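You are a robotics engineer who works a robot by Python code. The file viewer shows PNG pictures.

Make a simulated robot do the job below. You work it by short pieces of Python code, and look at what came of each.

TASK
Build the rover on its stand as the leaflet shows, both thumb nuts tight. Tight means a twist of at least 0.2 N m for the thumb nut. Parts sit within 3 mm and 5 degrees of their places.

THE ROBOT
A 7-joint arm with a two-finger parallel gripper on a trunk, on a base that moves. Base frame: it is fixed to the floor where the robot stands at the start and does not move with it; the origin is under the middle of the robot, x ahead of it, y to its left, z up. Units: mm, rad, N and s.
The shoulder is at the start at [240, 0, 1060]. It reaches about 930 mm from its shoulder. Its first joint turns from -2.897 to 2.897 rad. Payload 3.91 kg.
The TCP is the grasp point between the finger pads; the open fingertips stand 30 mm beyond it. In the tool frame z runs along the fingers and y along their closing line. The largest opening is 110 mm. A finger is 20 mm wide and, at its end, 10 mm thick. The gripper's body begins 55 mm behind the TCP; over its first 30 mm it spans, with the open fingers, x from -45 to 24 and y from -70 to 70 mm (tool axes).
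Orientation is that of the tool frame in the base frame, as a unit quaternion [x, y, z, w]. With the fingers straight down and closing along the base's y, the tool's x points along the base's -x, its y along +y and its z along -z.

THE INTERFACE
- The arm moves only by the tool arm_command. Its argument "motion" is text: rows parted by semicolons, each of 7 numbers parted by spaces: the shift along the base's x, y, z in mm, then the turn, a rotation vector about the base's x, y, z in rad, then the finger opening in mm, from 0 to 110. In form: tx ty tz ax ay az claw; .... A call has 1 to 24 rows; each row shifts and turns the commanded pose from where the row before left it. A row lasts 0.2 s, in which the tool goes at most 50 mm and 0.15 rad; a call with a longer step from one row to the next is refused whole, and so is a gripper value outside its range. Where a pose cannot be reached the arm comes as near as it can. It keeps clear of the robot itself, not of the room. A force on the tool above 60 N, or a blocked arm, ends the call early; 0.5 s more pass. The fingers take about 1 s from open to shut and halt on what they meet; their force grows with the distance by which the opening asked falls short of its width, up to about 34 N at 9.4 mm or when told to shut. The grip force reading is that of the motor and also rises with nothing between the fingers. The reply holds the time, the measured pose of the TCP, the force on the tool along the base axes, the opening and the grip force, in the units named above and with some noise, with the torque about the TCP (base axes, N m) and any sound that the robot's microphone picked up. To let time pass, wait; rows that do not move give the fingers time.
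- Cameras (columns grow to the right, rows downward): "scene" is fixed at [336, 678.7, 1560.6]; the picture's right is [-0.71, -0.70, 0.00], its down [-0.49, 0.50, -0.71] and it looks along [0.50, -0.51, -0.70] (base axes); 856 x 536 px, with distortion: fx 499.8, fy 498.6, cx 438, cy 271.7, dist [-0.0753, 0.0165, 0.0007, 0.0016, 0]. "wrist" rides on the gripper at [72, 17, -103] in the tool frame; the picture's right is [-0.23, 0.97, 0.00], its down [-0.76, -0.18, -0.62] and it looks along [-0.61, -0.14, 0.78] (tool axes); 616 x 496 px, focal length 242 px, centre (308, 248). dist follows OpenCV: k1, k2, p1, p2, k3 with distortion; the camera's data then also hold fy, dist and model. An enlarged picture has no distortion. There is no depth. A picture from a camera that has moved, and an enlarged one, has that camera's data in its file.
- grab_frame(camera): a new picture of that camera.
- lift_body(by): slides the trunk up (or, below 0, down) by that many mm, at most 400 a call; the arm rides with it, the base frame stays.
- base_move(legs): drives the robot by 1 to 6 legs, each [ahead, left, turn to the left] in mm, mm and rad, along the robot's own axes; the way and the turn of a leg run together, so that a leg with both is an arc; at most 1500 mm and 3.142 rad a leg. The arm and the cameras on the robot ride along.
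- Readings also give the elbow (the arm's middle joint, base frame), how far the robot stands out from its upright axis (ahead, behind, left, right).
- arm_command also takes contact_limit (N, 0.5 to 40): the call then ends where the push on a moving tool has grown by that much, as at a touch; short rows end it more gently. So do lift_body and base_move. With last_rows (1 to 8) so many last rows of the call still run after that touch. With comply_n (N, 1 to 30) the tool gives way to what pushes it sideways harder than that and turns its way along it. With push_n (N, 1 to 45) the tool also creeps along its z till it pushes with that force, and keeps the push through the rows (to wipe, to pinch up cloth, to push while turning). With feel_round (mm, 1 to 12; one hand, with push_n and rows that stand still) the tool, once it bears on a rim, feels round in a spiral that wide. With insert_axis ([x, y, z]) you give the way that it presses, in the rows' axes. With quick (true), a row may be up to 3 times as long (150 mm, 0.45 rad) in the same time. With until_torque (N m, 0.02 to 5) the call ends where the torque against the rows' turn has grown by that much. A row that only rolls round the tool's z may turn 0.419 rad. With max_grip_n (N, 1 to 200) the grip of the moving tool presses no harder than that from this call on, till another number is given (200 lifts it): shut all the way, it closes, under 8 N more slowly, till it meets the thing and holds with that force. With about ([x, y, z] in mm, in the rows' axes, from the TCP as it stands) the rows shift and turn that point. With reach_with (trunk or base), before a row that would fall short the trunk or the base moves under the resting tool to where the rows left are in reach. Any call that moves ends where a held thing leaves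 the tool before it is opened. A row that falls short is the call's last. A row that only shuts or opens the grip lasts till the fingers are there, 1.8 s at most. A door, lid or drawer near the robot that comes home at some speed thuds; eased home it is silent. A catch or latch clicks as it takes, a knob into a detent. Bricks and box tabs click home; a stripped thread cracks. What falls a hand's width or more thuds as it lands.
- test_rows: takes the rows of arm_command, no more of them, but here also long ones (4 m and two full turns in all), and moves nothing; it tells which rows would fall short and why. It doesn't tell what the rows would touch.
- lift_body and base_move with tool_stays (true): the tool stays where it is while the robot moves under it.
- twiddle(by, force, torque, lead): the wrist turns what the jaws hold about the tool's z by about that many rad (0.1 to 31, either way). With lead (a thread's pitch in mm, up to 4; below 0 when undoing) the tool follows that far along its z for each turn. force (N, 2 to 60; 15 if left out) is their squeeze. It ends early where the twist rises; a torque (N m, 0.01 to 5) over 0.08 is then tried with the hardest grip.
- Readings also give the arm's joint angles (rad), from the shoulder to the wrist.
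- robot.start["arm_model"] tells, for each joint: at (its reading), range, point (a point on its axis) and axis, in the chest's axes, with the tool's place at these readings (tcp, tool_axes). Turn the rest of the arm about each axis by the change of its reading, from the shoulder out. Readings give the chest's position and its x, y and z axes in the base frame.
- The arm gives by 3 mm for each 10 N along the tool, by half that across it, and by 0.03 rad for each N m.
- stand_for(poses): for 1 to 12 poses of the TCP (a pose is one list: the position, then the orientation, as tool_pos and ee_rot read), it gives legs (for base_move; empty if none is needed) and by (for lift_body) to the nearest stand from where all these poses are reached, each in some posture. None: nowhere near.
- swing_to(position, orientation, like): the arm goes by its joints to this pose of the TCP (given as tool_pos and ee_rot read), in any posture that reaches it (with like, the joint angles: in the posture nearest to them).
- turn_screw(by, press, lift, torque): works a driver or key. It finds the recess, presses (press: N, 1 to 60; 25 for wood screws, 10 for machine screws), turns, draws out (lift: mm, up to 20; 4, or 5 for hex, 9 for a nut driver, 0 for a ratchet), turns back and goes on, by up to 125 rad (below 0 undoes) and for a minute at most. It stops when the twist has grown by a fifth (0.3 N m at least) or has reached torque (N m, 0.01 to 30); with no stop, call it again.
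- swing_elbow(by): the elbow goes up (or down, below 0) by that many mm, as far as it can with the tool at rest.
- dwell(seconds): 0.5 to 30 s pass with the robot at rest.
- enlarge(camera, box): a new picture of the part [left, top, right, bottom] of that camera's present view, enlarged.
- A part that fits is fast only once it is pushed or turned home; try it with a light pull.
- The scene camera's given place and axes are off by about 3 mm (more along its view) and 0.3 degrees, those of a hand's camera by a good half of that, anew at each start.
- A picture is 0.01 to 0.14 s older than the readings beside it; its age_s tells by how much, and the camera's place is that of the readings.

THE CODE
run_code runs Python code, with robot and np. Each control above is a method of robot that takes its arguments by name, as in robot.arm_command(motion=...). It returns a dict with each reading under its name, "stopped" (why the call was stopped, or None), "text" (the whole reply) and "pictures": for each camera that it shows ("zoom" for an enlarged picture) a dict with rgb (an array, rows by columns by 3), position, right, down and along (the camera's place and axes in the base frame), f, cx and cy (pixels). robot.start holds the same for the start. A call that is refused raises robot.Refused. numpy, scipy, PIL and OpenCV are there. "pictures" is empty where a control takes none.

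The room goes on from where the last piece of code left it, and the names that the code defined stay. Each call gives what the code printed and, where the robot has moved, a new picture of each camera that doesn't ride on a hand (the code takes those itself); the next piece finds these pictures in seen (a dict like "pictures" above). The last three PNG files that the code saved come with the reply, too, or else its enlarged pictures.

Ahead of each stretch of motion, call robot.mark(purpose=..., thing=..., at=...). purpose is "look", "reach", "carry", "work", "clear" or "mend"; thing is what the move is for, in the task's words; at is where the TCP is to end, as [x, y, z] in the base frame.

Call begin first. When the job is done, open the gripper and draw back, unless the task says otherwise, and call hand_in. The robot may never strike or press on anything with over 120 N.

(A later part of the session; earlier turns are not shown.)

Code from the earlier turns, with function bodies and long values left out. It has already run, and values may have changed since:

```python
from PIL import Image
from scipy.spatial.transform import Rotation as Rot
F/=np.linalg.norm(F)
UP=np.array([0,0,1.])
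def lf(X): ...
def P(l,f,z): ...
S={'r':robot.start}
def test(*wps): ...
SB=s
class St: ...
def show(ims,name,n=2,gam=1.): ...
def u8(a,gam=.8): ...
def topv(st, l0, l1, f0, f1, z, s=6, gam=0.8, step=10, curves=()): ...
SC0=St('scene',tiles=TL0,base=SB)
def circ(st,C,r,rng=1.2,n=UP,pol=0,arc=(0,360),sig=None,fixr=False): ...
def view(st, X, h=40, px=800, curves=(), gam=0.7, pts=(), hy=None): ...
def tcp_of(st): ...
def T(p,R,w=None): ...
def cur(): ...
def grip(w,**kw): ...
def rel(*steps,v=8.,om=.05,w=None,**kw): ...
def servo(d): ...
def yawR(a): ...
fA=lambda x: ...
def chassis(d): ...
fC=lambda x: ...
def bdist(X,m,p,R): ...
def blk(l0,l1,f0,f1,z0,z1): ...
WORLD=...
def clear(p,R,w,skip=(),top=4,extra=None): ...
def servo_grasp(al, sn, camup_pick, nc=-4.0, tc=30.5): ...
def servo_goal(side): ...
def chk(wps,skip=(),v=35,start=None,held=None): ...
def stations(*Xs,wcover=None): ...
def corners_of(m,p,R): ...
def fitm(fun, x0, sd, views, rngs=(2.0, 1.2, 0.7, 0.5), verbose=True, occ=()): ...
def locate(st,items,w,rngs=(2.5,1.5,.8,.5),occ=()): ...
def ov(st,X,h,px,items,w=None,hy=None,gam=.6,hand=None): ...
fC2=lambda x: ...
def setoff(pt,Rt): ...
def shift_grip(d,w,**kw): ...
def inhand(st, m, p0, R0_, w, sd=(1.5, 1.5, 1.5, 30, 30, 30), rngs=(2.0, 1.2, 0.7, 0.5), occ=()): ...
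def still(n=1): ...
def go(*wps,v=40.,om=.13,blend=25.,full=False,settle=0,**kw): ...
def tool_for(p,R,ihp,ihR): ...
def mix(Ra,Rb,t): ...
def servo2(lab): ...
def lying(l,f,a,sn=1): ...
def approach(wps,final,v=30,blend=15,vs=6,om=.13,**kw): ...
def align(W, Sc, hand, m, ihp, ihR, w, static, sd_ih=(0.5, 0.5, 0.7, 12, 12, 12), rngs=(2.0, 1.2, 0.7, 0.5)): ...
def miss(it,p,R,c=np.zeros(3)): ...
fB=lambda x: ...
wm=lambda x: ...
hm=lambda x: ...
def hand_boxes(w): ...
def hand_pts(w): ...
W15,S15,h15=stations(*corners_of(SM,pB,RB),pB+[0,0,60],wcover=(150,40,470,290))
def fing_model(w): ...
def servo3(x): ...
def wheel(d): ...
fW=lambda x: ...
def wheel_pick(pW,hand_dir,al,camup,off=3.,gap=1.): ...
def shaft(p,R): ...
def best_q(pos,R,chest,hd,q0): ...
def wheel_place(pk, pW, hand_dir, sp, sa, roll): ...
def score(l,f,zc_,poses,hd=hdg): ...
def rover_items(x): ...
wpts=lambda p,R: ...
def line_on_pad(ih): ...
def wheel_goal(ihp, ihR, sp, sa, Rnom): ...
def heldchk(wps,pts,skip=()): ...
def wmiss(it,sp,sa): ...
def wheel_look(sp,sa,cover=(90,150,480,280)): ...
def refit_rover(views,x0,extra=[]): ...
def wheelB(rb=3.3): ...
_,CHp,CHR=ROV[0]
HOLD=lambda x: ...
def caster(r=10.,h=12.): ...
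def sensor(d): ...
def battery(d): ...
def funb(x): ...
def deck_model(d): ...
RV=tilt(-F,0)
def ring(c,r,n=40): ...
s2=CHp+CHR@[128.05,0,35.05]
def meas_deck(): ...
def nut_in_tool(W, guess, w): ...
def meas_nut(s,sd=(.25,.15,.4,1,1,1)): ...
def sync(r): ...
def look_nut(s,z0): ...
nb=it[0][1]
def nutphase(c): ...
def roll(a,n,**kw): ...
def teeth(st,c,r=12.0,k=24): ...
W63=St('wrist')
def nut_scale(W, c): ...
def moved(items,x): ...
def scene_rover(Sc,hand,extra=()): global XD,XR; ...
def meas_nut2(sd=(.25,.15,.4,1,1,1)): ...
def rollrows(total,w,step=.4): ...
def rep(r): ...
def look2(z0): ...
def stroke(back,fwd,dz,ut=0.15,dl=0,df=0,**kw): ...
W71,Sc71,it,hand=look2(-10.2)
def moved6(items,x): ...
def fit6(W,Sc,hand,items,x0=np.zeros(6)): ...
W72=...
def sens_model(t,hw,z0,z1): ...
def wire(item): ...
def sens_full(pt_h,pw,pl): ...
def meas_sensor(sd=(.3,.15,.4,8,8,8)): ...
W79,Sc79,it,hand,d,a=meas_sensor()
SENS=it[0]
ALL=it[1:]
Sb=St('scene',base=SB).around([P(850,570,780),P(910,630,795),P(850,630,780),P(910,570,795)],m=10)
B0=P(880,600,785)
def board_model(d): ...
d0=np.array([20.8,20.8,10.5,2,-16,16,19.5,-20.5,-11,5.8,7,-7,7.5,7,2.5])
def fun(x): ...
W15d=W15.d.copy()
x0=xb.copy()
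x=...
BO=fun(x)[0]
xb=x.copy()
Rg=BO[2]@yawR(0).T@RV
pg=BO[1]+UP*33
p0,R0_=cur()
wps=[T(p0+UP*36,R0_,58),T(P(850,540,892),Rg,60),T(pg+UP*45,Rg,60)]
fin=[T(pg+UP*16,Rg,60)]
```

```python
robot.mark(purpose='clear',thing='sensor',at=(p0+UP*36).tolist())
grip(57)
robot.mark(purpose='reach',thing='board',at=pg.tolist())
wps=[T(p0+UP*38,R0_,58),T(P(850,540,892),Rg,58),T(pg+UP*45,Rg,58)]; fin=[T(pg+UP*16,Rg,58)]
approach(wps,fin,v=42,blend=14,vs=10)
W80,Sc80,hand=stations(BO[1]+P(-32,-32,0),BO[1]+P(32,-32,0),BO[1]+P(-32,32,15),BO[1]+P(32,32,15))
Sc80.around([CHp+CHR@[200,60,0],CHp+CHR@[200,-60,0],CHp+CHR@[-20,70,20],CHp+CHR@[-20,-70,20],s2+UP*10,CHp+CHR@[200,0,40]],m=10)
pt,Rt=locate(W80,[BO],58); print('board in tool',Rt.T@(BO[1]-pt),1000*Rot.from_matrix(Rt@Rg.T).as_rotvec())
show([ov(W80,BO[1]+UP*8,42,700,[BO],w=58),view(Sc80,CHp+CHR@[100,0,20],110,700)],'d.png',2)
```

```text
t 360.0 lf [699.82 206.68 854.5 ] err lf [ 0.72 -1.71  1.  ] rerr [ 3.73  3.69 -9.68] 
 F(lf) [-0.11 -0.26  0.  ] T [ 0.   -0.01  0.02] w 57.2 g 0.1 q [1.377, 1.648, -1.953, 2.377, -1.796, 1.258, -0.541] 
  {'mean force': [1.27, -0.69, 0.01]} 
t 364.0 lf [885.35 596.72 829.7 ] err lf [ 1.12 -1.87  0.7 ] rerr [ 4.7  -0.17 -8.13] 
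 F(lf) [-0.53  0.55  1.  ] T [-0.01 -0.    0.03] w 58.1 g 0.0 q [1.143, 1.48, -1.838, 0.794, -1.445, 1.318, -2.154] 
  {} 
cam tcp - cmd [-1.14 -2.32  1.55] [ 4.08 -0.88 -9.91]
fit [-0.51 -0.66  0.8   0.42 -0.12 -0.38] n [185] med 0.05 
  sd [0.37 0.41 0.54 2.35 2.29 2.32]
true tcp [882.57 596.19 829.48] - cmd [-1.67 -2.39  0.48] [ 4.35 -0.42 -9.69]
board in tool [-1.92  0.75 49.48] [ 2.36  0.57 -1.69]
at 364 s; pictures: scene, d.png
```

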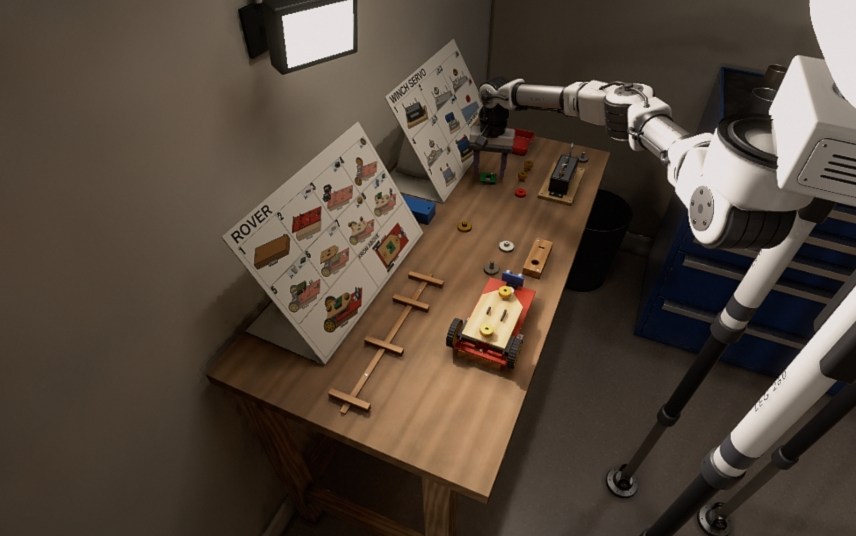

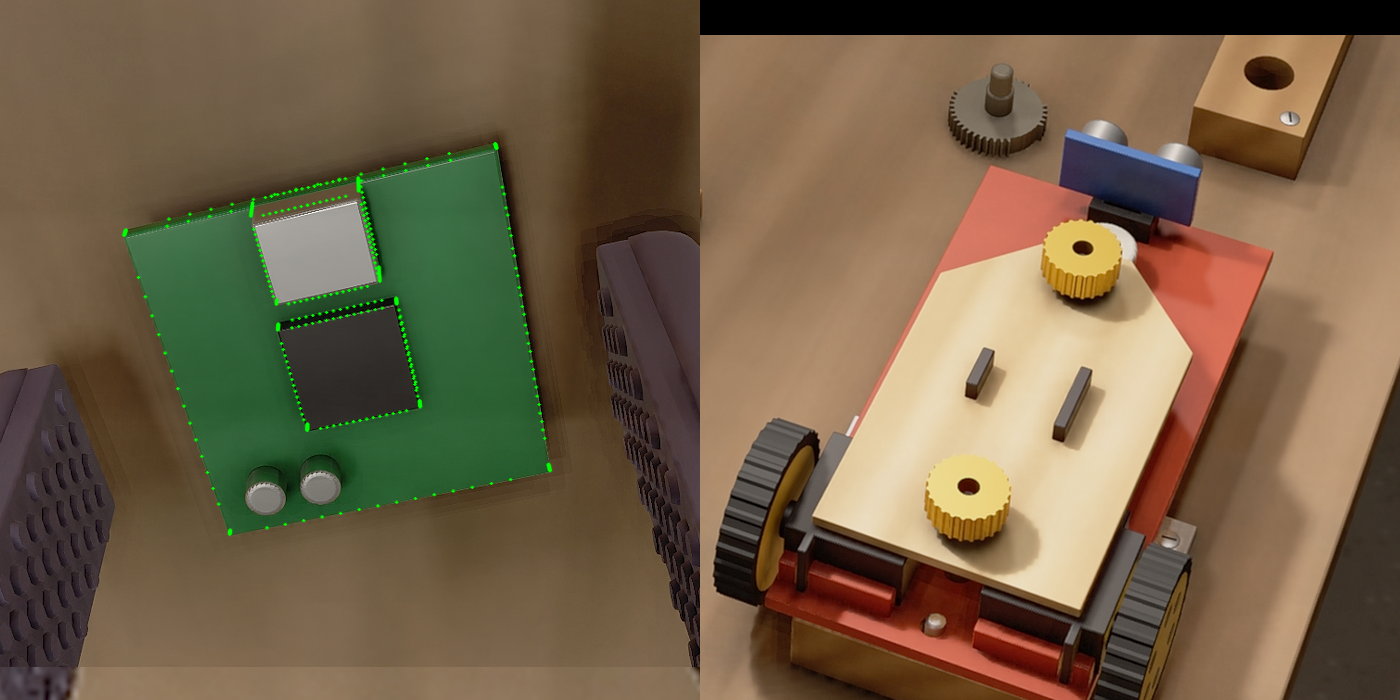

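```python
def board_model(d):
    hx,hy,zt,th, s0,s1_,sy, u0,u1,uy,uh, c0,c1,cy,ch=d
    return dict(box=[((-hx,-hy,zt-th),(hx,hy,zt)),((s0,-sy,0),(s1_,-sy+11.7,zt-th)),((u0,-uy,zt),(u1,uy,zt+uh)),((c0,-cy,zt),(c1,cy,zt+ch)),((s0+5,sy-11.7,0),(s1_-5,sy,zt-th))])
def fun(x):
    W15.d=W15d+x[18:24]; W80.d=x[24:30].copy()
    return [(board_model(x[3:18]),P(x[0],x[1],780),yawR(x[2]))]
x0=np.r_[xb,W80.d]; x0[10]=-20.85; x0[14]=-7
x=fitm(fun,x0,[1,1,.02]+[.3,.3,.5,.3,1,1,1,.3,1,1,1,1,1,1,1]+[.4]*3+[1]*3+[1.2]*3+[2.5]*3,[(Sb,None),(SC0,None),(W15,None),(W80,(0,0,58))],rngs=(.6,.4,.3))
BO=fun(x)[0]; xb2=x.copy(); BOM=BO[0]; WORLD['board']=BO
show([ov(s_,BO[1]+UP*8,36,600,[BO],gam=.45) for s_ in (W80,Sb,W15)],'d.png',2)
pt,Rt=tcp_of(W80); setoff(pt,Rt)
Rg=BO[2]@yawR(0).T@RV; pg=BO[1]+UP*33
go(T(pg,Rg,52),v=8,om=.05,blend=2,contact_limit=6)
W81=St('wrist'); W81.around([BO[1]+P(-32,-32,0),BO[1]+P(32,-32,0),BO[1]+P(-32,32,15),BO[1]+P(32,32,15)],m=14)
pt,Rt=locate(W81,[BO],52); print('board in tool',Rt.T@(BO[1]-pt),1000*Rot.from_matrix(Rt@Rg.T).as_rotvec(),lf(pg-pt))
```

```text
fit [883.75 597.81   0.22  20.86  20.96  10.68   1.93 -16.84  16.66  21.08 -20.91 -11.02   5.9    4.98  -6.81   6.89   6.98   2.09   0.04   0.12   0.07  -0.13
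  -0.09   0.06  -0.48  -0.82   1.21   0.4   -0.2   -0.44] n [221, 226, 173, 198] med 0.03 
  sd [0.08 0.26 0.   0.09 0.06 0.19 0.17 0.23 0.27 0.08 0.14 0.34 0.06 0.19 0.14 0.17 0.06 0.17 0.31 0.29 0.32 0.88 0.87 0.92 0.38 0.42 0.6  2.35 2.29 2.34]
t 365.8 lf [883.48 599.32 813.9 ] err lf [-1.91 -0.75  0.97] rerr [ 5.24  1.44 -9.39] 
 F(lf) [ 0.3   0.33 -0.2 ] T [-0.01 -0.01  0.03] w 55.9 g 0.0 q [1.124, 1.452, -1.841, 0.745, -1.449, 1.302, -2.18] 
  {} 
fit [-1.26 -0.53  0.95  0.25 -0.85 -0.23] n [218] med 0.03 
  sd [0.34 0.36 0.47 2.37 2.28 2.3 ]
true tcp [882.74 598.58 813.37] - cmd [-2.66 -1.49  0.44] [ 6.16  0.82 -9.4 ]
board in tool [ 0.45  1.15 33.37] [1.86 1.14 0.29] [ 1.01 -0.76 -0.37]
at 366 s; pictures: scene, d.png
```

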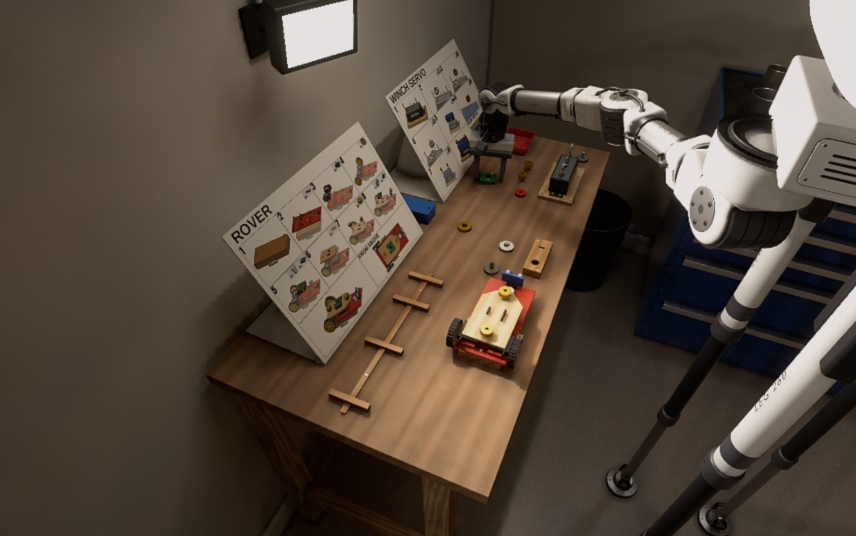

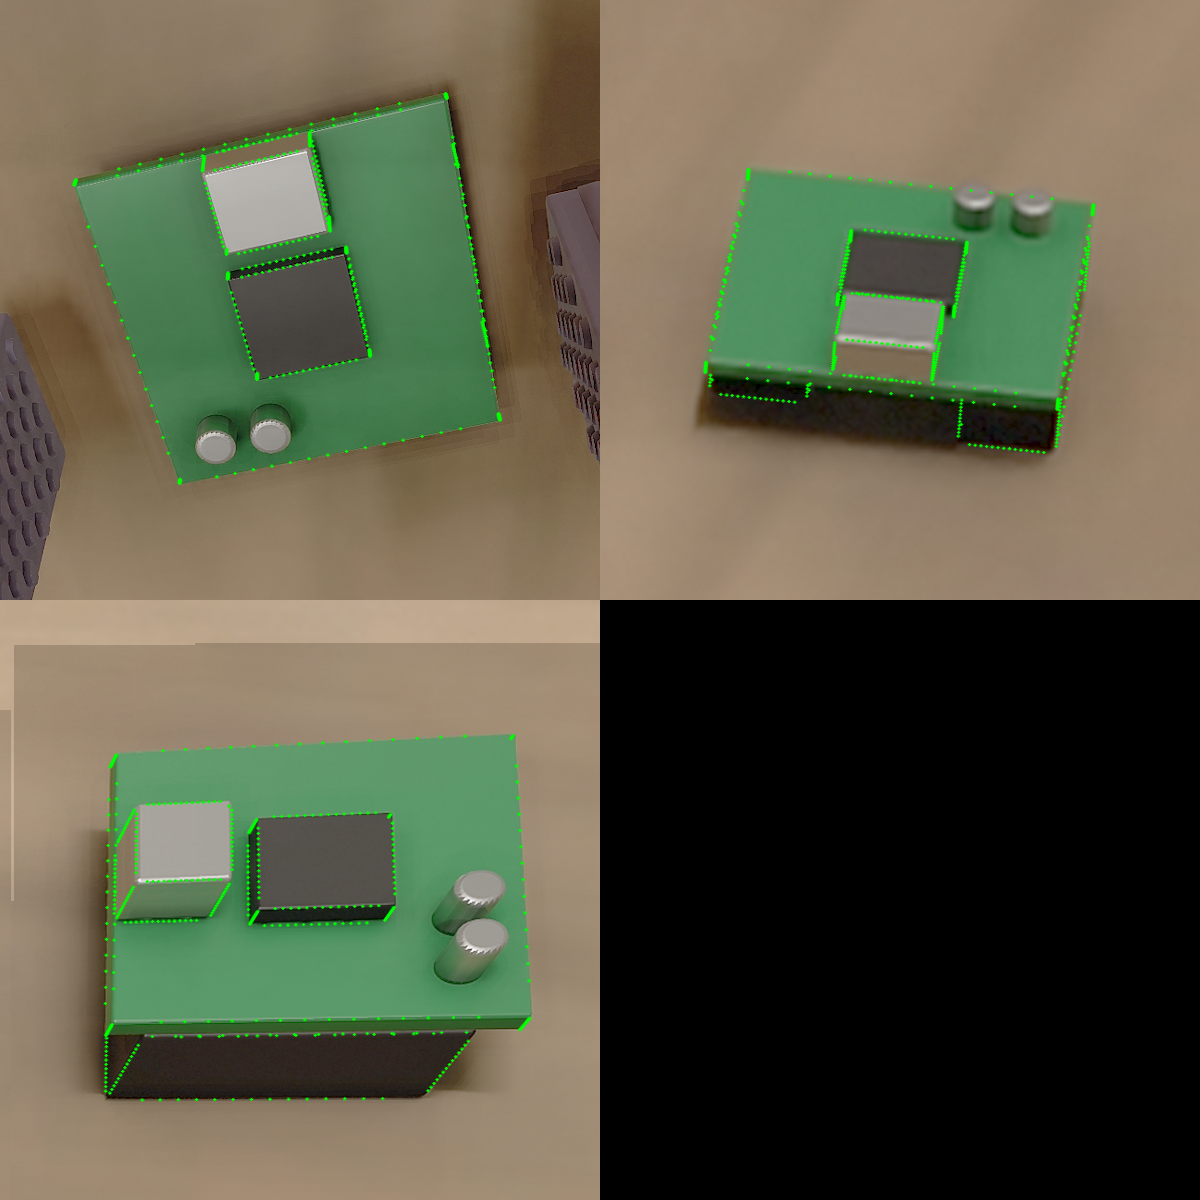

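```python
shift_grip(P(0.9,-0.55,-0.2),0,max_grip_n=26); w_=S['r']['width']
W82=St('wrist'); W82.around([BO[1]+P(-32,-32,0),BO[1]+P(32,-32,0),BO[1]+P(-32,32,15),BO[1]+P(32,32,15)],m=14)
pt,Rt=locate(W82,[BO],w_); ihp,ihR=Rt.T@(BO[1]-pt),Rt.T@BO[2]
ihp,ihR=inhand(W82,BOM,ihp,ihR,w_,sd=(.4,.4,.4,4,4,8),rngs=(.8,.5,.4)); print(ihp,1000*Rot.from_matrix(ihR@(RV.T@yawR(0)).T).as_rotvec())
ALL=ALL+[SENS]
x=fitm(lambda x:moved6(ALL,x),np.zeros(6),[.4,.4,.05,.0005,.0005,.004],[(Sc80,None)]); ALL=moved6(ALL,x)
DK2=ALL[7]; BG=(DK2[1]+DK2[2]@[53.03,0,0],DK2[2]); print('deck',lf(DK2[1]),'board goal',lf(BG[0]))
WORLD['deck']=DK2
pt_,Rt_=tool_for(*BG,ihp,ihR)
S['off']=P(-.3,-.3,0.); S['roff']=np.array([2,-1,-7])/1000
p0,R0_=cur()
wps=[T(p0+UP*55,R0_),T(P(850,520,897),mix(R0_,Rt_,.3)),T(P(722,122,900),Rt_),T(pt_+UP*26,Rt_)]
fin=[T(pt_+UP*11.5,Rt_)]
pts=np.array([ihp+ihR@[x_,y_,0] for x_ in (-21,0,21) for y_ in (-21,0,21)])
heldchk(wps,pts,skip=('board','table'))
chk(wps+fin,skip=('board','table'),start=(S['cp'],S['cR'],42))
test(*[(p,R,0) for p,R,w in wps+fin],T(pt_,Rt_,0))
```

```text
t 366.7 lf [887.79 599.27 814.  ] err lf [ 1.49 -0.25  1.27] rerr [ 7.01  0.51 -9.39] 
 F(lf) [-0.13  0.06  0.1 ] T [-0.03  0.01  0.  ] w 41.8 g 23.8 q [1.117, 1.452, -1.84, 0.737, -1.449, 1.302, -2.182] 
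  {} 
fit [-1.71 -0.8  -0.89  0.47 -0.9  -0.39] n [194] med 0.04 
  sd [0.34 0.37 0.52 2.36 2.33 2.35]
true tcp [883.86 598.05 813.12] - cmd [-2.44 -1.47  0.39] [ 5.87  2.47 -8.88]
fit [-0.03 -0.02  0.05  0.01  0.26  1.36] n [178] med 0.03 
  sd [0.17 0.09 0.3  3.9  3.79 4.76]
[ 0.13 -0.03 33.17] [-1.42 -2.61  2.17]
fit [ 0.   -0.12  0.   -0.   -0.    0.  ] n [766] med 0.15 
  sd [0.04 0.08 0.05 0.   0.   0.  ]
deck [701.76  48.94 832.34] board goal [700.78 101.97 832.49]
held clearance (17.3, 'nutA', [713.0, 115.0, 896.0])
min clearance (8.3, 'deck', [7.0, 21.0, 30.0], [701.0, 102.0, 877.0])
every row is in reach
at 367 s; pictures: scene, 1286_zoom.png, 1287_zoom.png, 1288_zoom.png
```

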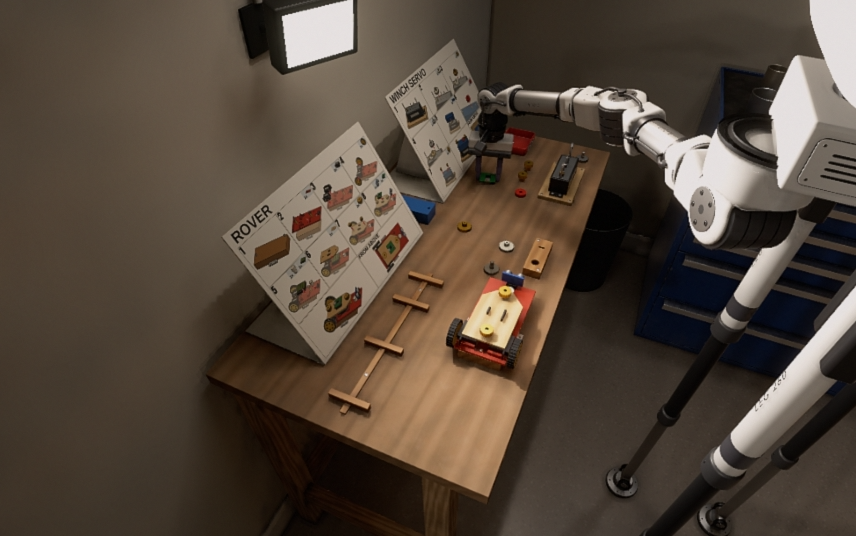

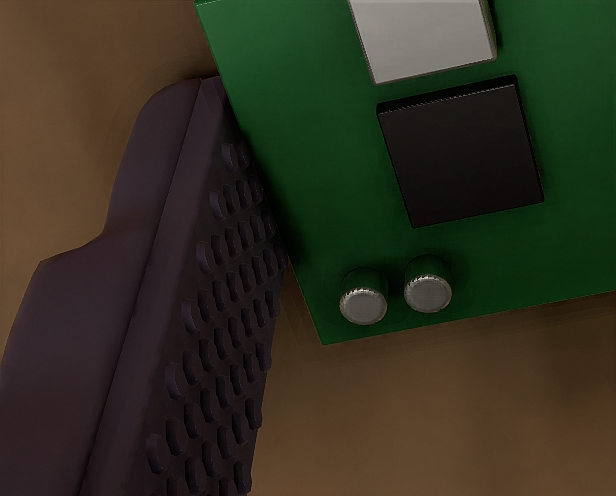

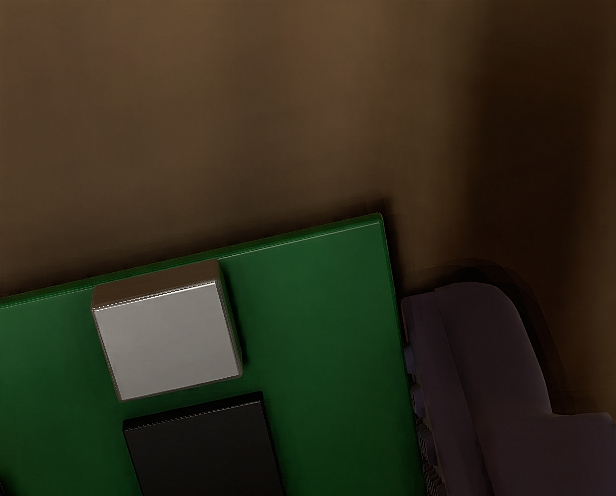

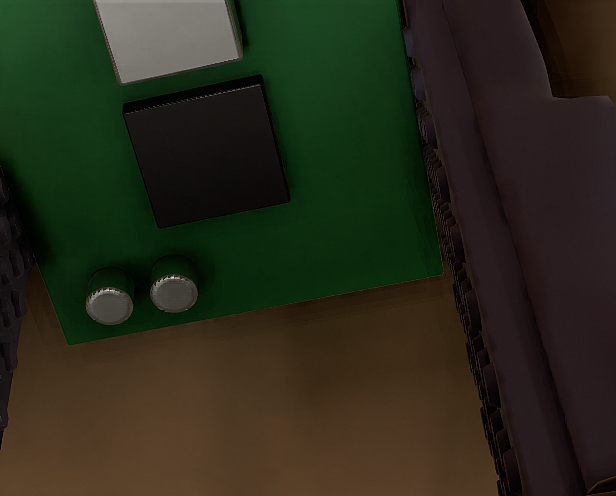

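```python
robot.mark(purpose='carry',thing='board',at=pt_.tolist())
approach(wps,fin,v=38,blend=18,vs=6)
def meas_board(sd=(.2,.12,.3,4,4,5)):
    W,Sc,hand=stations(CHp+CHR@[-10,50,20],CHp+CHR@[-10,-50,20],CHp+CHR@[140,45,25],CHp+CHR@[140,-45,25],CHp+CHR@[100,25,55],CHp+CHR@[100,-25,55])
    Sc.around([CHp+CHR@[-20,70,20],CHp+CHR@[-20,-70,20],CHp+CHR@[195,50,0],CHp+CHR@[195,-50,0]],m=10)
    rest=ALL[:7]+ALL[8:]
    def fun(x):
        W.d=x[:6].copy(); pt,Rt=tcp_of(W)
        return [(BOM,pt+Rt@(ihp+x[6:9]),Rt@Rot.from_rotvec(x[9:12]/1000).as_matrix()@ihR)]+moved6(moved6([DK2],np.r_[x[18:21],0,0,x[21]])+rest,x[12:18])
    x=fitm(fun,np.zeros(22),[1.5]*3+[2.5]*3+list(sd)+[.2,.2,.1,.001,.001,.002]+[.3,.5,.5,.003],[(W,(0,0,w_)),(Sc,hand)],(2.5,1.5,1,.6,.4))
    it=fun(x); pt,Rt=tcp_of(W); dk=it[1]; G=(dk[1]+dk[2]@[53.03,0,0],dk[2]); print('true tcp - cmd',lf(pt-S['cp']),'deck',lf(dk[1]))
    d,a=miss(it[0],*G)
    show([ov(W,G[0]+UP*8+F*-15,62,700,it,w=w_),view(Sc,G[0]+UP*8,38,700,curves=wire(it[0])+wire(dk),gam=.5)],'d.png',2)
    return W,Sc,it,(pt,Rt,w_),d,a
W83,Sc83,it,hand,d,a=meas_board()
```

```text
t 371.4 lf [702.46 101.48 878.2 ] err lf [ 1.37 -0.91  1.04] rerr [ 2.46 -3.2  -7.92] 
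 F(lf) [-0.37 -0.14  0.6 ] T [-0.02  0.   -0.01] w 41.8 g 23.5 q [1.077, 1.672, -1.883, 2.424, -1.744, 1.286, -0.206] 
  {} 
cam tcp - cmd [-0.48 -1.6   1.72] [ 5.21 -2.18 -8.84]
fit [ 0.39 -0.13  1.3  -0.75 -0.94 -0.62  0.02  0.01 -0.05  0.13  0.04 -0.55  0.05  0.04  0.02  0.    0.    0.   -0.06 -0.34  0.28 -0.  ] n [670, 711] med 0.13 
  sd [0.31 0.3  0.22 1.84 1.79 1.31 0.12 0.07 0.2  3.64 3.47 3.26 0.07 0.11 0.09 0.   0.   0.   0.1  0.11 0.2  0.  ]
true tcp - cmd [-0.41 -0.77  0.67] deck [701.74  48.65 832.65]
part - goal (l,f,z) [-0.06 -0.26 11.92] rot (l,f,z) mrad [ 2.06  0.83 -1.65]
at 371 s; pictures: scene, d.png
```

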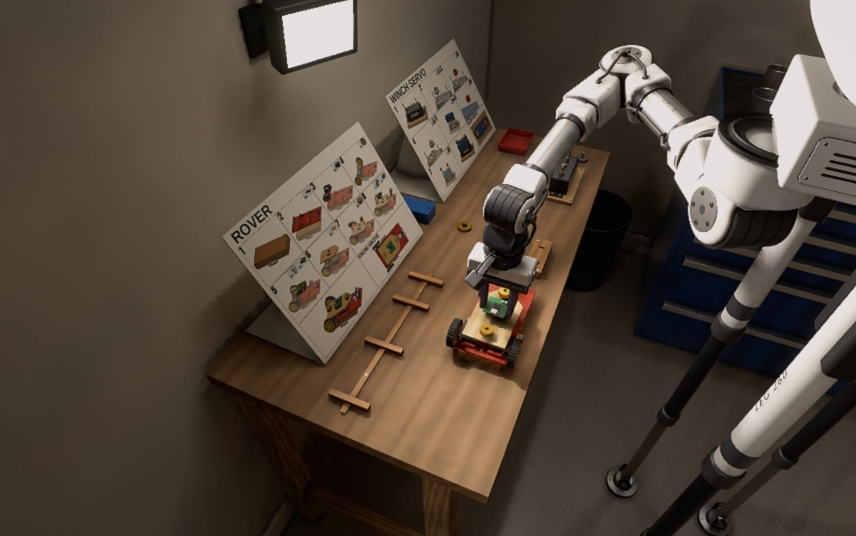

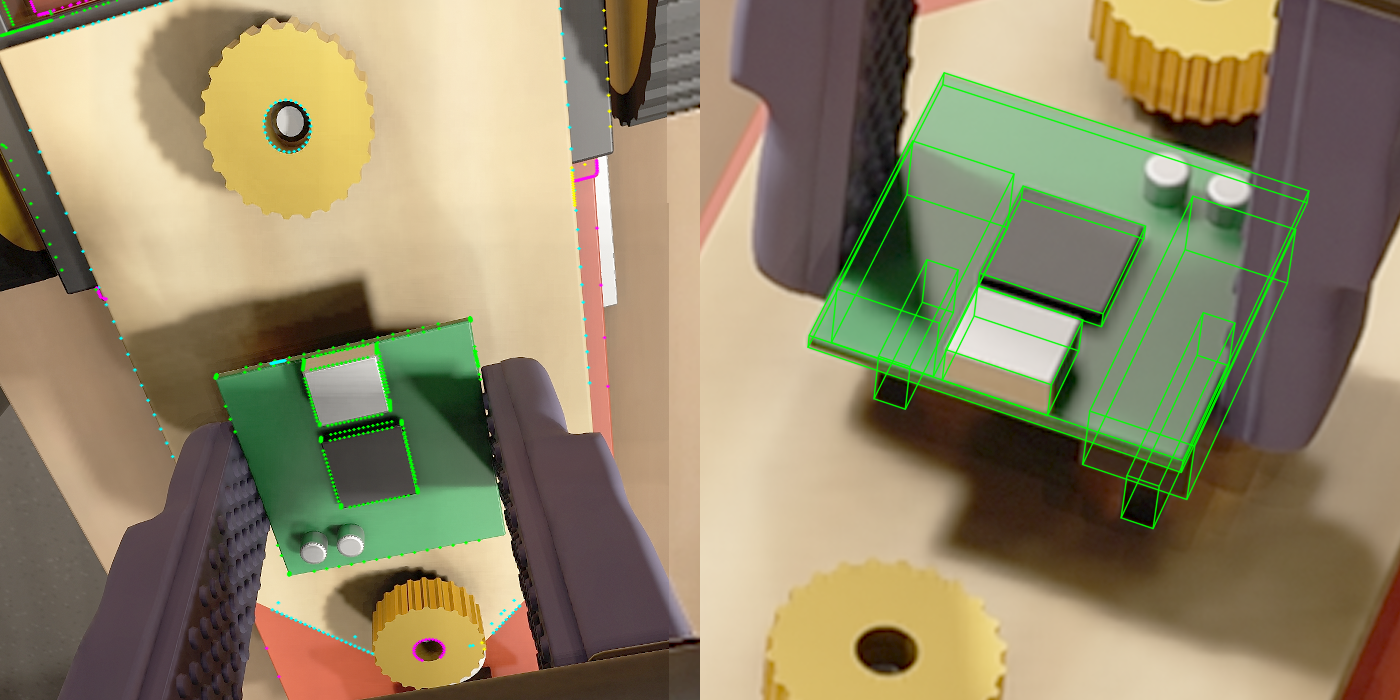

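```python
rel(P(0.05,0.45,-4.2),P(0,0.25,-9),v=2.2,contact_limit=5,full=True)
W84,Sc84,it,hand,d,a=meas_board()
```

```text
time: 373.8
tool_pos: [691.9, 158.1, 867.6]
ee_rot: [0.573, 0.82, 0.001, 0.001]
contact_force: [0.1, -0.1, 0.4]
ft_torque: [-0.03, 0.0, -0.01]
width: 41.8
grip_force: 23.3
joint angles: [1.07, 1.658, -1.915, 2.414, -1.775, 1.276, -0.201]
elbow: [705.2, -186.1, 1183.2]
joints allow a turn about the tool's z of: [3.491, -2.793]
trunk travel left (down, up): [-679.0, 4.0]
robot x, y, heading: [188.4, -65.2, 0.354]
stands out: [604.0, 340.0, 340.0, 369.0]
chest position: [320.0, -13.0, 1164.2]
chest axes: [[0.936, 0.3521, 0.0001], [-0.3521, 0.936, 0.0], [-0.0001, -0.0001, 1.0]]
heard: snap
stopped in row 8: the force on the tool changed by as much as was asked; the commanded pose now lies on the row's line, as far along as the tool got
cam tcp - cmd [ 1.39 -1.85  0.78] [ 4.92 -3.13 -8.66]
fit [-1.43 -0.23  2.16 -0.57 -1.33 -0.56  0.01  0.   -0.05  0.27  0.18 -1.02  0.07  0.02  0.02  0.    0.    0.   -0.06 -0.32  0.25 -0.  ] n [631, 641] med 0.13 
  sd [0.31 0.29 0.24 1.96 1.84 1.42 0.12 0.07 0.21 3.62 3.5  3.24 0.08 0.11 0.09 0.   0.   0.   0.12 0.11 0.22 0.  ]
true tcp - cmd [-0.46 -1.06 -1.02] deck [701.74  48.65 832.62]
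part - goal (l,f,z) [-0.07  0.06  0.74] rot (l,f,z) mrad [ 1.75  1.28 -1.67]
at 374 s; pictures: scene, d.png
```

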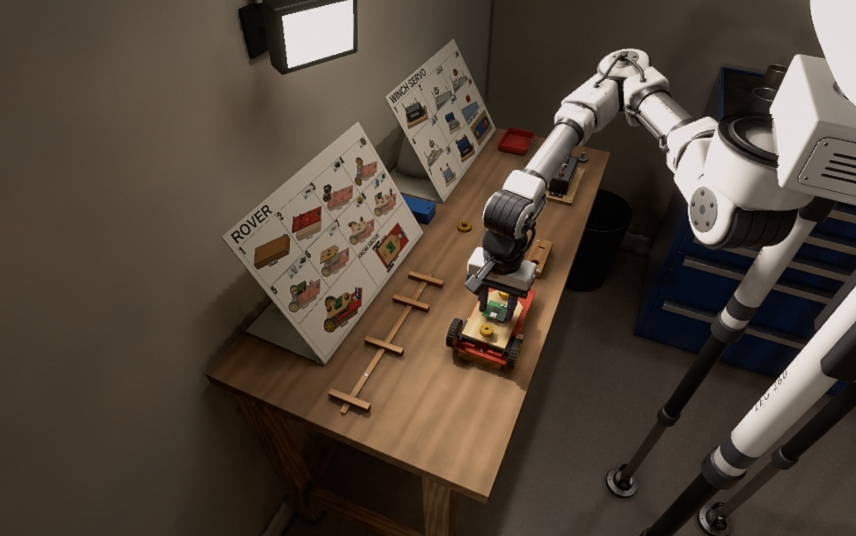

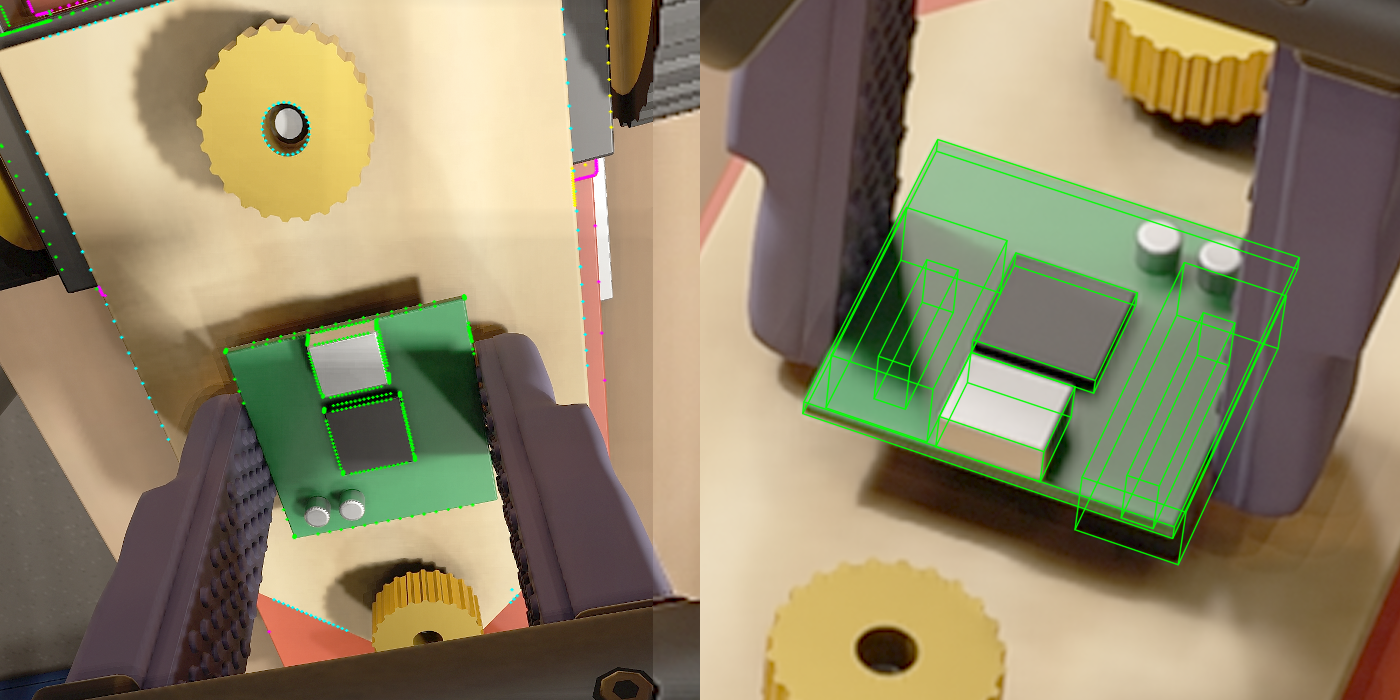

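```python
BOARD=it[0]; WORLD['board']=BOARD
p0,R0_=cur(); pe=P(745,215,985)
wps=[T(p0+UP*50,R0_,58),T(pe,R0_,70)]
chk(wps,skip=('board','deck'),start=(S['cp'],S['cR'],56)); test(*wps)
robot.mark(purpose='clear',thing='board',at=pe.tolist())
grip(56)
go(*wps,v=36,blend=20)
Wf,Sf,hand=stations(CHp+CHR@[-20,70,40],CHp+CHR@[-20,-70,40],CHp+CHR@[205,55,0],CHp+CHR@[205,-55,0],CHp+CHR@[200,0,45],CHp+CHR@[-20,-70,-25])
Sf.cover(200,90,640,450)
show([view(Sf,CHp+CHR@[90,0,15],115,800),view(Wf,CHp+CHR@[100,0,15],125,800)],'d.png',2)
lp,lR=WORLD['leaf'][1],WORLD['leaf'][2]
print(lf(lR[:,0]),lf(lR[:,1]))
def leafview(st,s=3.2):
    xs=(np.arange(int(424*s))+.5)/s; ys=302-(np.arange(int(302*s))+.5)/s
    return u8(st.samp(lp+xs[None,:,None]*lR[:,0]+ys[:,None,None]*lR[:,1]),.8)
Image.fromarray(leafview(Sf)).save('leaf.png')
```

```text
min clearance (18.6, 'battery', [-10.0, 28.0, 30.0], [701.0, 103.0, 873.0])
every row is in reach
t 374.6 lf [702.33 101.54 867.6 ] err lf [ 1.19 -1.45 -0.03] rerr [ 2.46 -3.2  -7.92] 
 F(lf) [-0.17  0.15 -0.6 ] T [-0.   -0.04 -0.02] w 55.6 g 0.0 q [1.07, 1.658, -1.915, 2.414, -1.775, 1.276, -0.201] 
  {'mean force': [0.0, -0.25, 0.22]} 
t 376.3 lf [748.36 215.87 985.2 ] err lf [3.06 0.57 0.2 ] rerr [ 2.59  4.01 -6.29] 
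 F(lf) [-0.06 -0.13  0.8 ] T [-0.04  0.01  0.02] w 69.6 g 0.1 q [1.379, 1.815, -1.6, 2.274, -1.398, 1.391, -0.688] 
  {} 
cam tcp - cmd [ 1.39 -0.04  2.6 ] [ 4.16  3.79 -8.7 ]
[-0.02  1.    0.  ] [0.51 0.01 0.86]
at 376 s; pictures: scene, d.png, leaf.png
```

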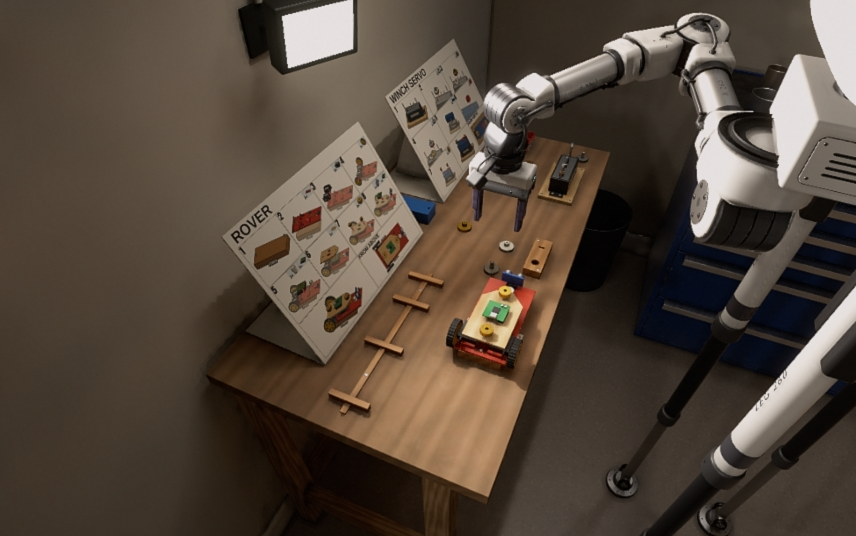

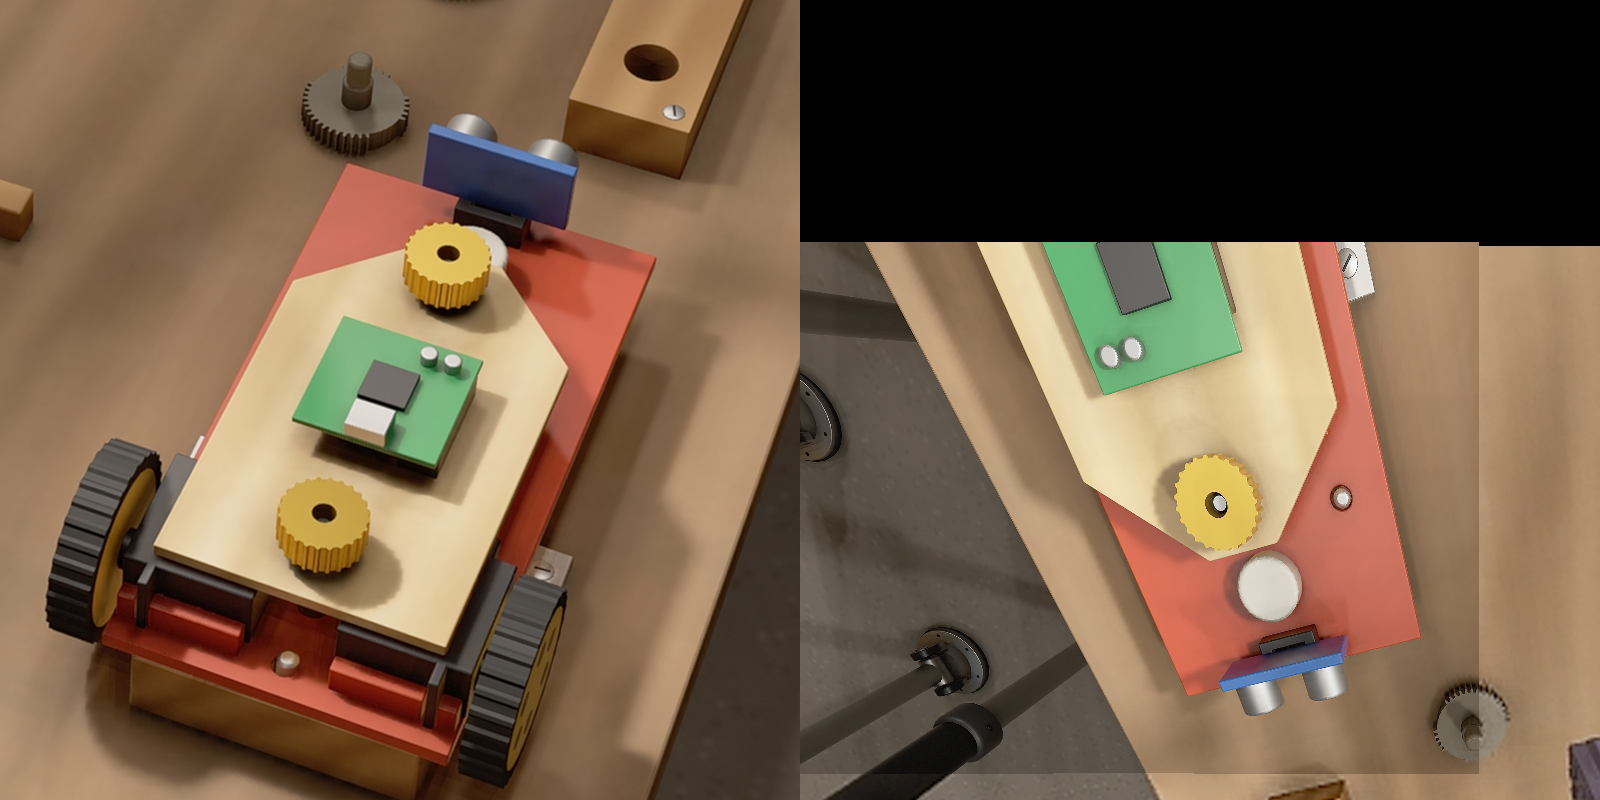

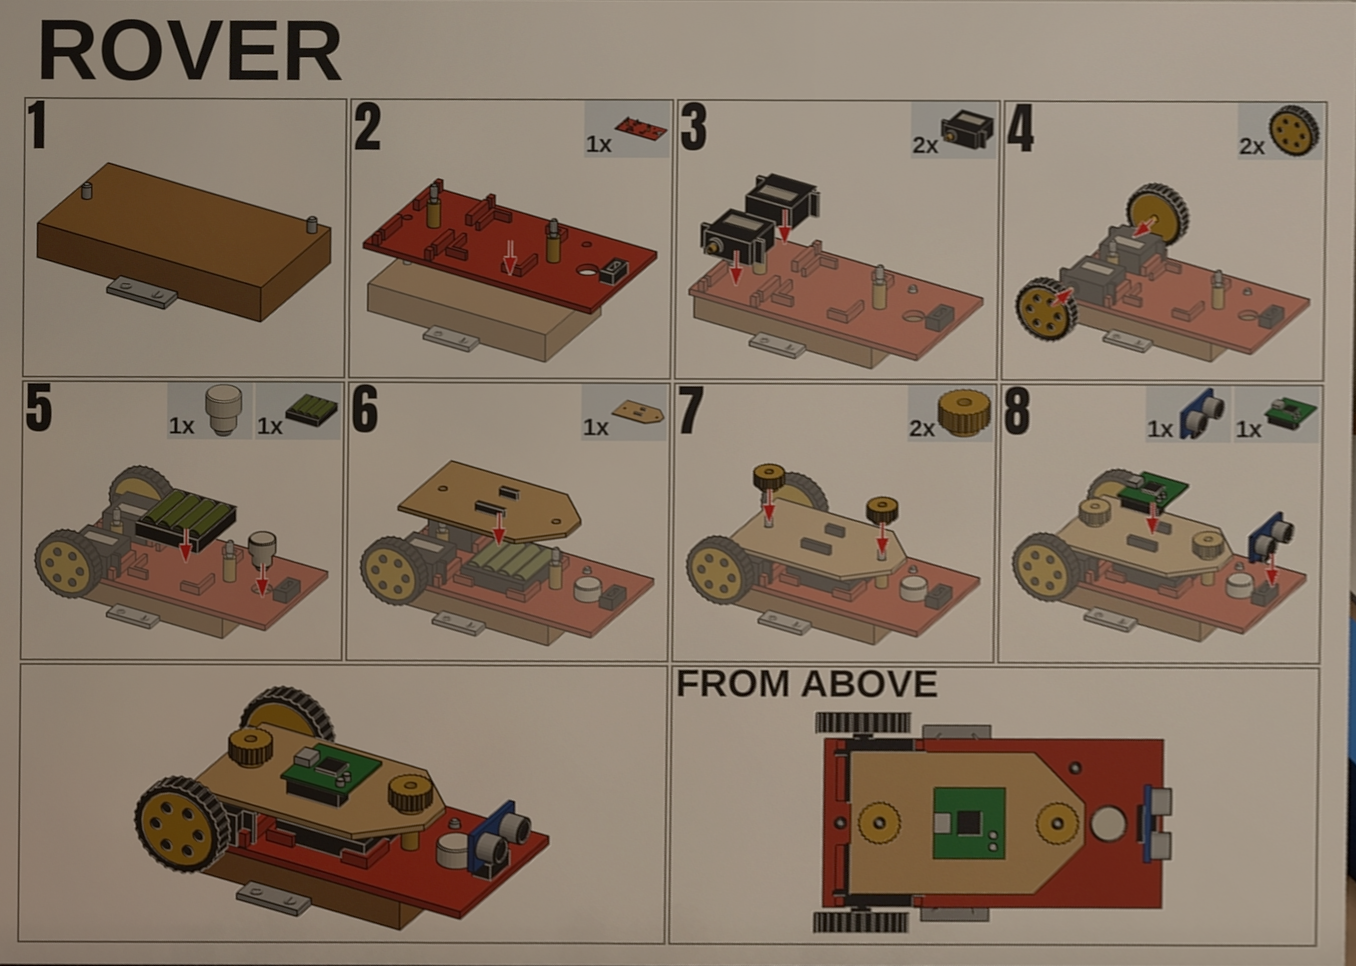

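```python
items=ALL[:7]+[it[1]]+ALL[8:]+[BOARD]
names=['chassis','servoL','servoR','wheelL','wheelR','caster','battery','deck','nut1','nut2','sensor','board']
def fun(x): Wf.d=x[6:].copy(); return moved6(items,x)
x=fitm(fun,np.zeros(12),[.5,.5,.3,.003,.003,.004]+[1.5]*3+[2.5]*3,[(Wf,(0,0,70)),(Sf,hand)]); items=fun(x)
for k,n in enumerate(names):
    if n in('battery','caster'): continue
    m,p,R=items[k]
    y=fitm(lambda y:[(m,p+P(*y[:3]),Rot.from_rotvec(P(*y[3:])).as_matrix()@R)],np.zeros(6),[1,1,1,.02,.02,.02],[(Wf,(0,0,70)),(Sf,hand)],verbose=False,occ=items[:k]+items[k+1:])
    print(n,'shift',y[:3].round(2),'deg',np.degrees(y[3:]).round(1))
print('nut1 phase then',teeth(W63,nb),'now',teeth(Sf,items[8][1]))
c2=it2=None
c71=P(701.01,154.88,834.23); print('nut2 phase then',teeth(W71,c71),'now',teeth(Wf,items[9][1]),teeth(Sf,items[9][1]))
a=topv(SC0,610,1000,-200,860,788,s=1.3,step=100); b=topv(Sf,610,1000,-200,860,788,s=1.3,step=100)
show([a,b],'d.png',1)
```

```text
fit [ 0.01  0.    0.09 -0.   -0.   -0.   -0.26 -0.15  1.96 -0.22 -0.09  0.04] n [422, 870] med 0.15 
  sd [0.07 0.21 0.24 0.   0.   0.   0.55 0.56 0.47 2.04 1.78 1.77]
chassis shift [0.   0.07 0.06] deg [-0. -0.  0.]
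servoL shift [ 0.35 -0.08  0.02] deg [-0.1  0.2  0.6]
servoR shift [-0.62 -0.28 -0.34] deg [-0.1  0.   0.7]
wheelL shift [0. 0. 0.] deg [0. 0. 0.]
wheelR shift [0.27 0.17 0.16] deg [0.1 0.7 1.6]
deck shift [ 0.1  -0.    0.06] deg [ 0.1 -0.2 -0.1]
nut1 shift [-0.1   0.09  0.03] deg [ 0.1  0.  -0. ]
nut2 shift [-0.03  0.08 -0.12] deg [ 0.1 -0.   0. ]
sensor shift [-0.04 -0.13 -0.07] deg [ 0.  -0.3 -0.1]
board shift [-0.04 -0.11  0.07] deg [ 0.1 -0.2  0.2]
nut1 phase then (np.float64(-0.059), np.float64(14.5)) now (np.float64(-0.07), np.float64(8.3))
nut2 phase then (np.float64(0.036), np.float64(2.5)) now (np.float64(0.104), np.float64(35.4)) (np.float64(0.099), np.float64(12.0))
at 376 s; pictures: d.png
```

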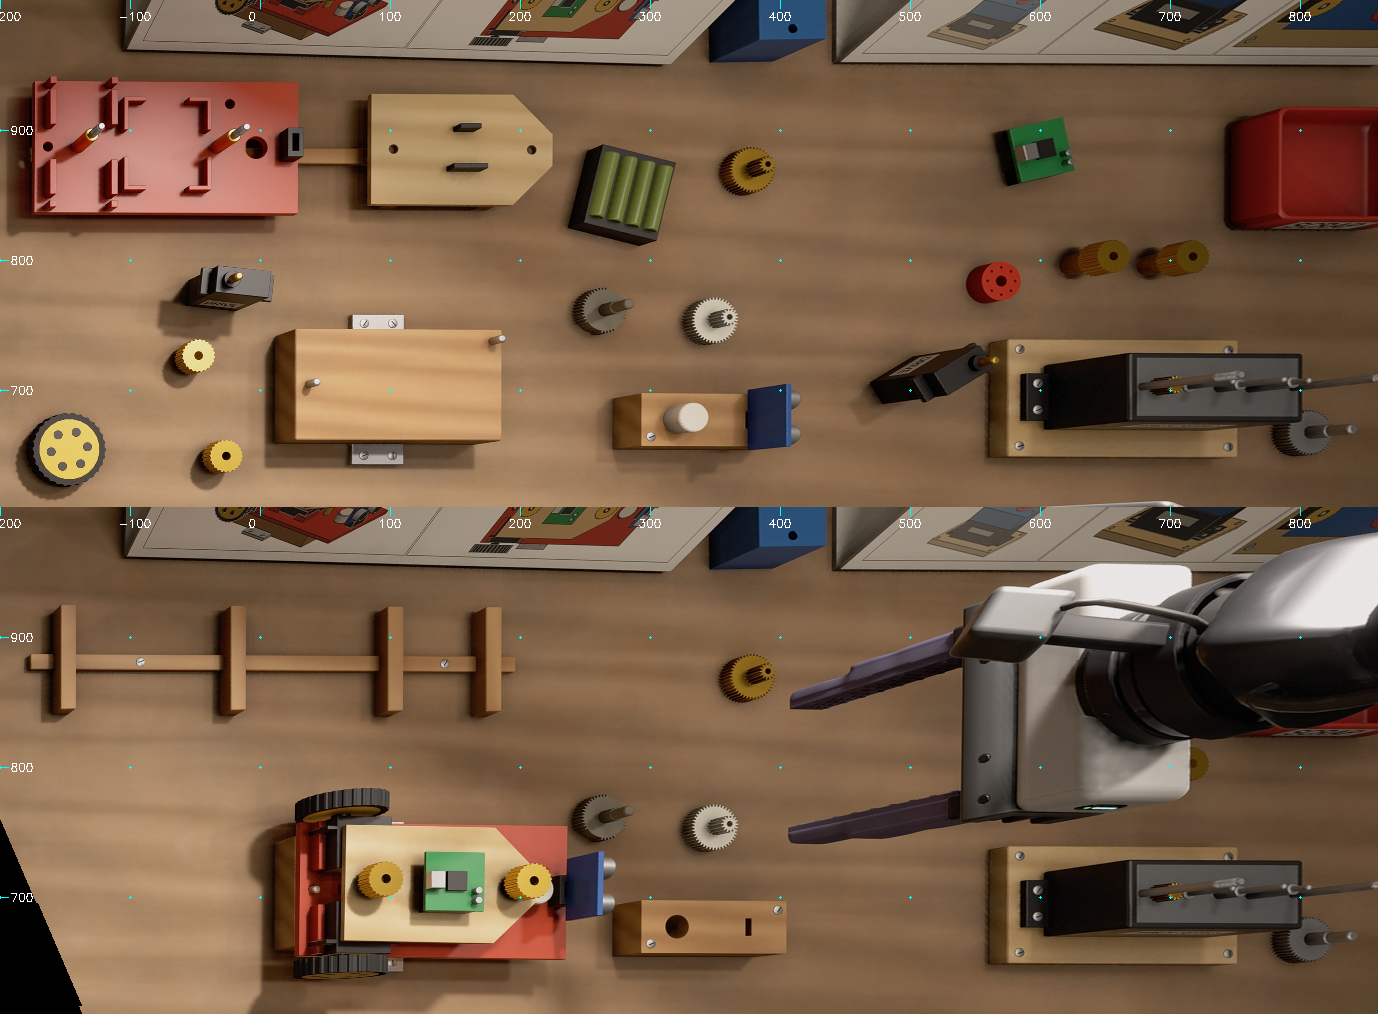

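```python
def ph(st,c):
    C,r_,e=circ(st,c+UP*15.08,3.32,rng=1.2); return teeth(st,C-UP*15.08),lf(C).round(1),round(r_,2)
print('tightened',ph(W71,c71),ph(Sc71,c71))
print('set down ',ph(W72,items[9][1]))
print('now      ',ph(Wf,items[9][1]),ph(Sf,items[9][1]))
```

```text
tightened ((np.float64(0.025), np.float64(4.8)), array([701.6, 154.3, 849.3]), np.float64(2.68)) ((np.float64(0.118), np.float64(12.4)), array([700.7, 155.3, 849.3]), np.float64(3.29))
set down  ((np.float64(0.112), np.float64(5.8)), array([700.9, 154.7, 848.5]), np.float64(3.36))
now       ((np.float64(0.103), np.float64(36.1)), array([700.4, 154.3, 848.5]), np.float64(3.35)) ((np.float64(0.101), np.float64(12.2)), array([700.3, 154.1, 848.5]), np.float64(3.28))
at 376 s; pictures: none, as the robot has not moved
```

Request:
hand_in()

```text
Handed in.
```

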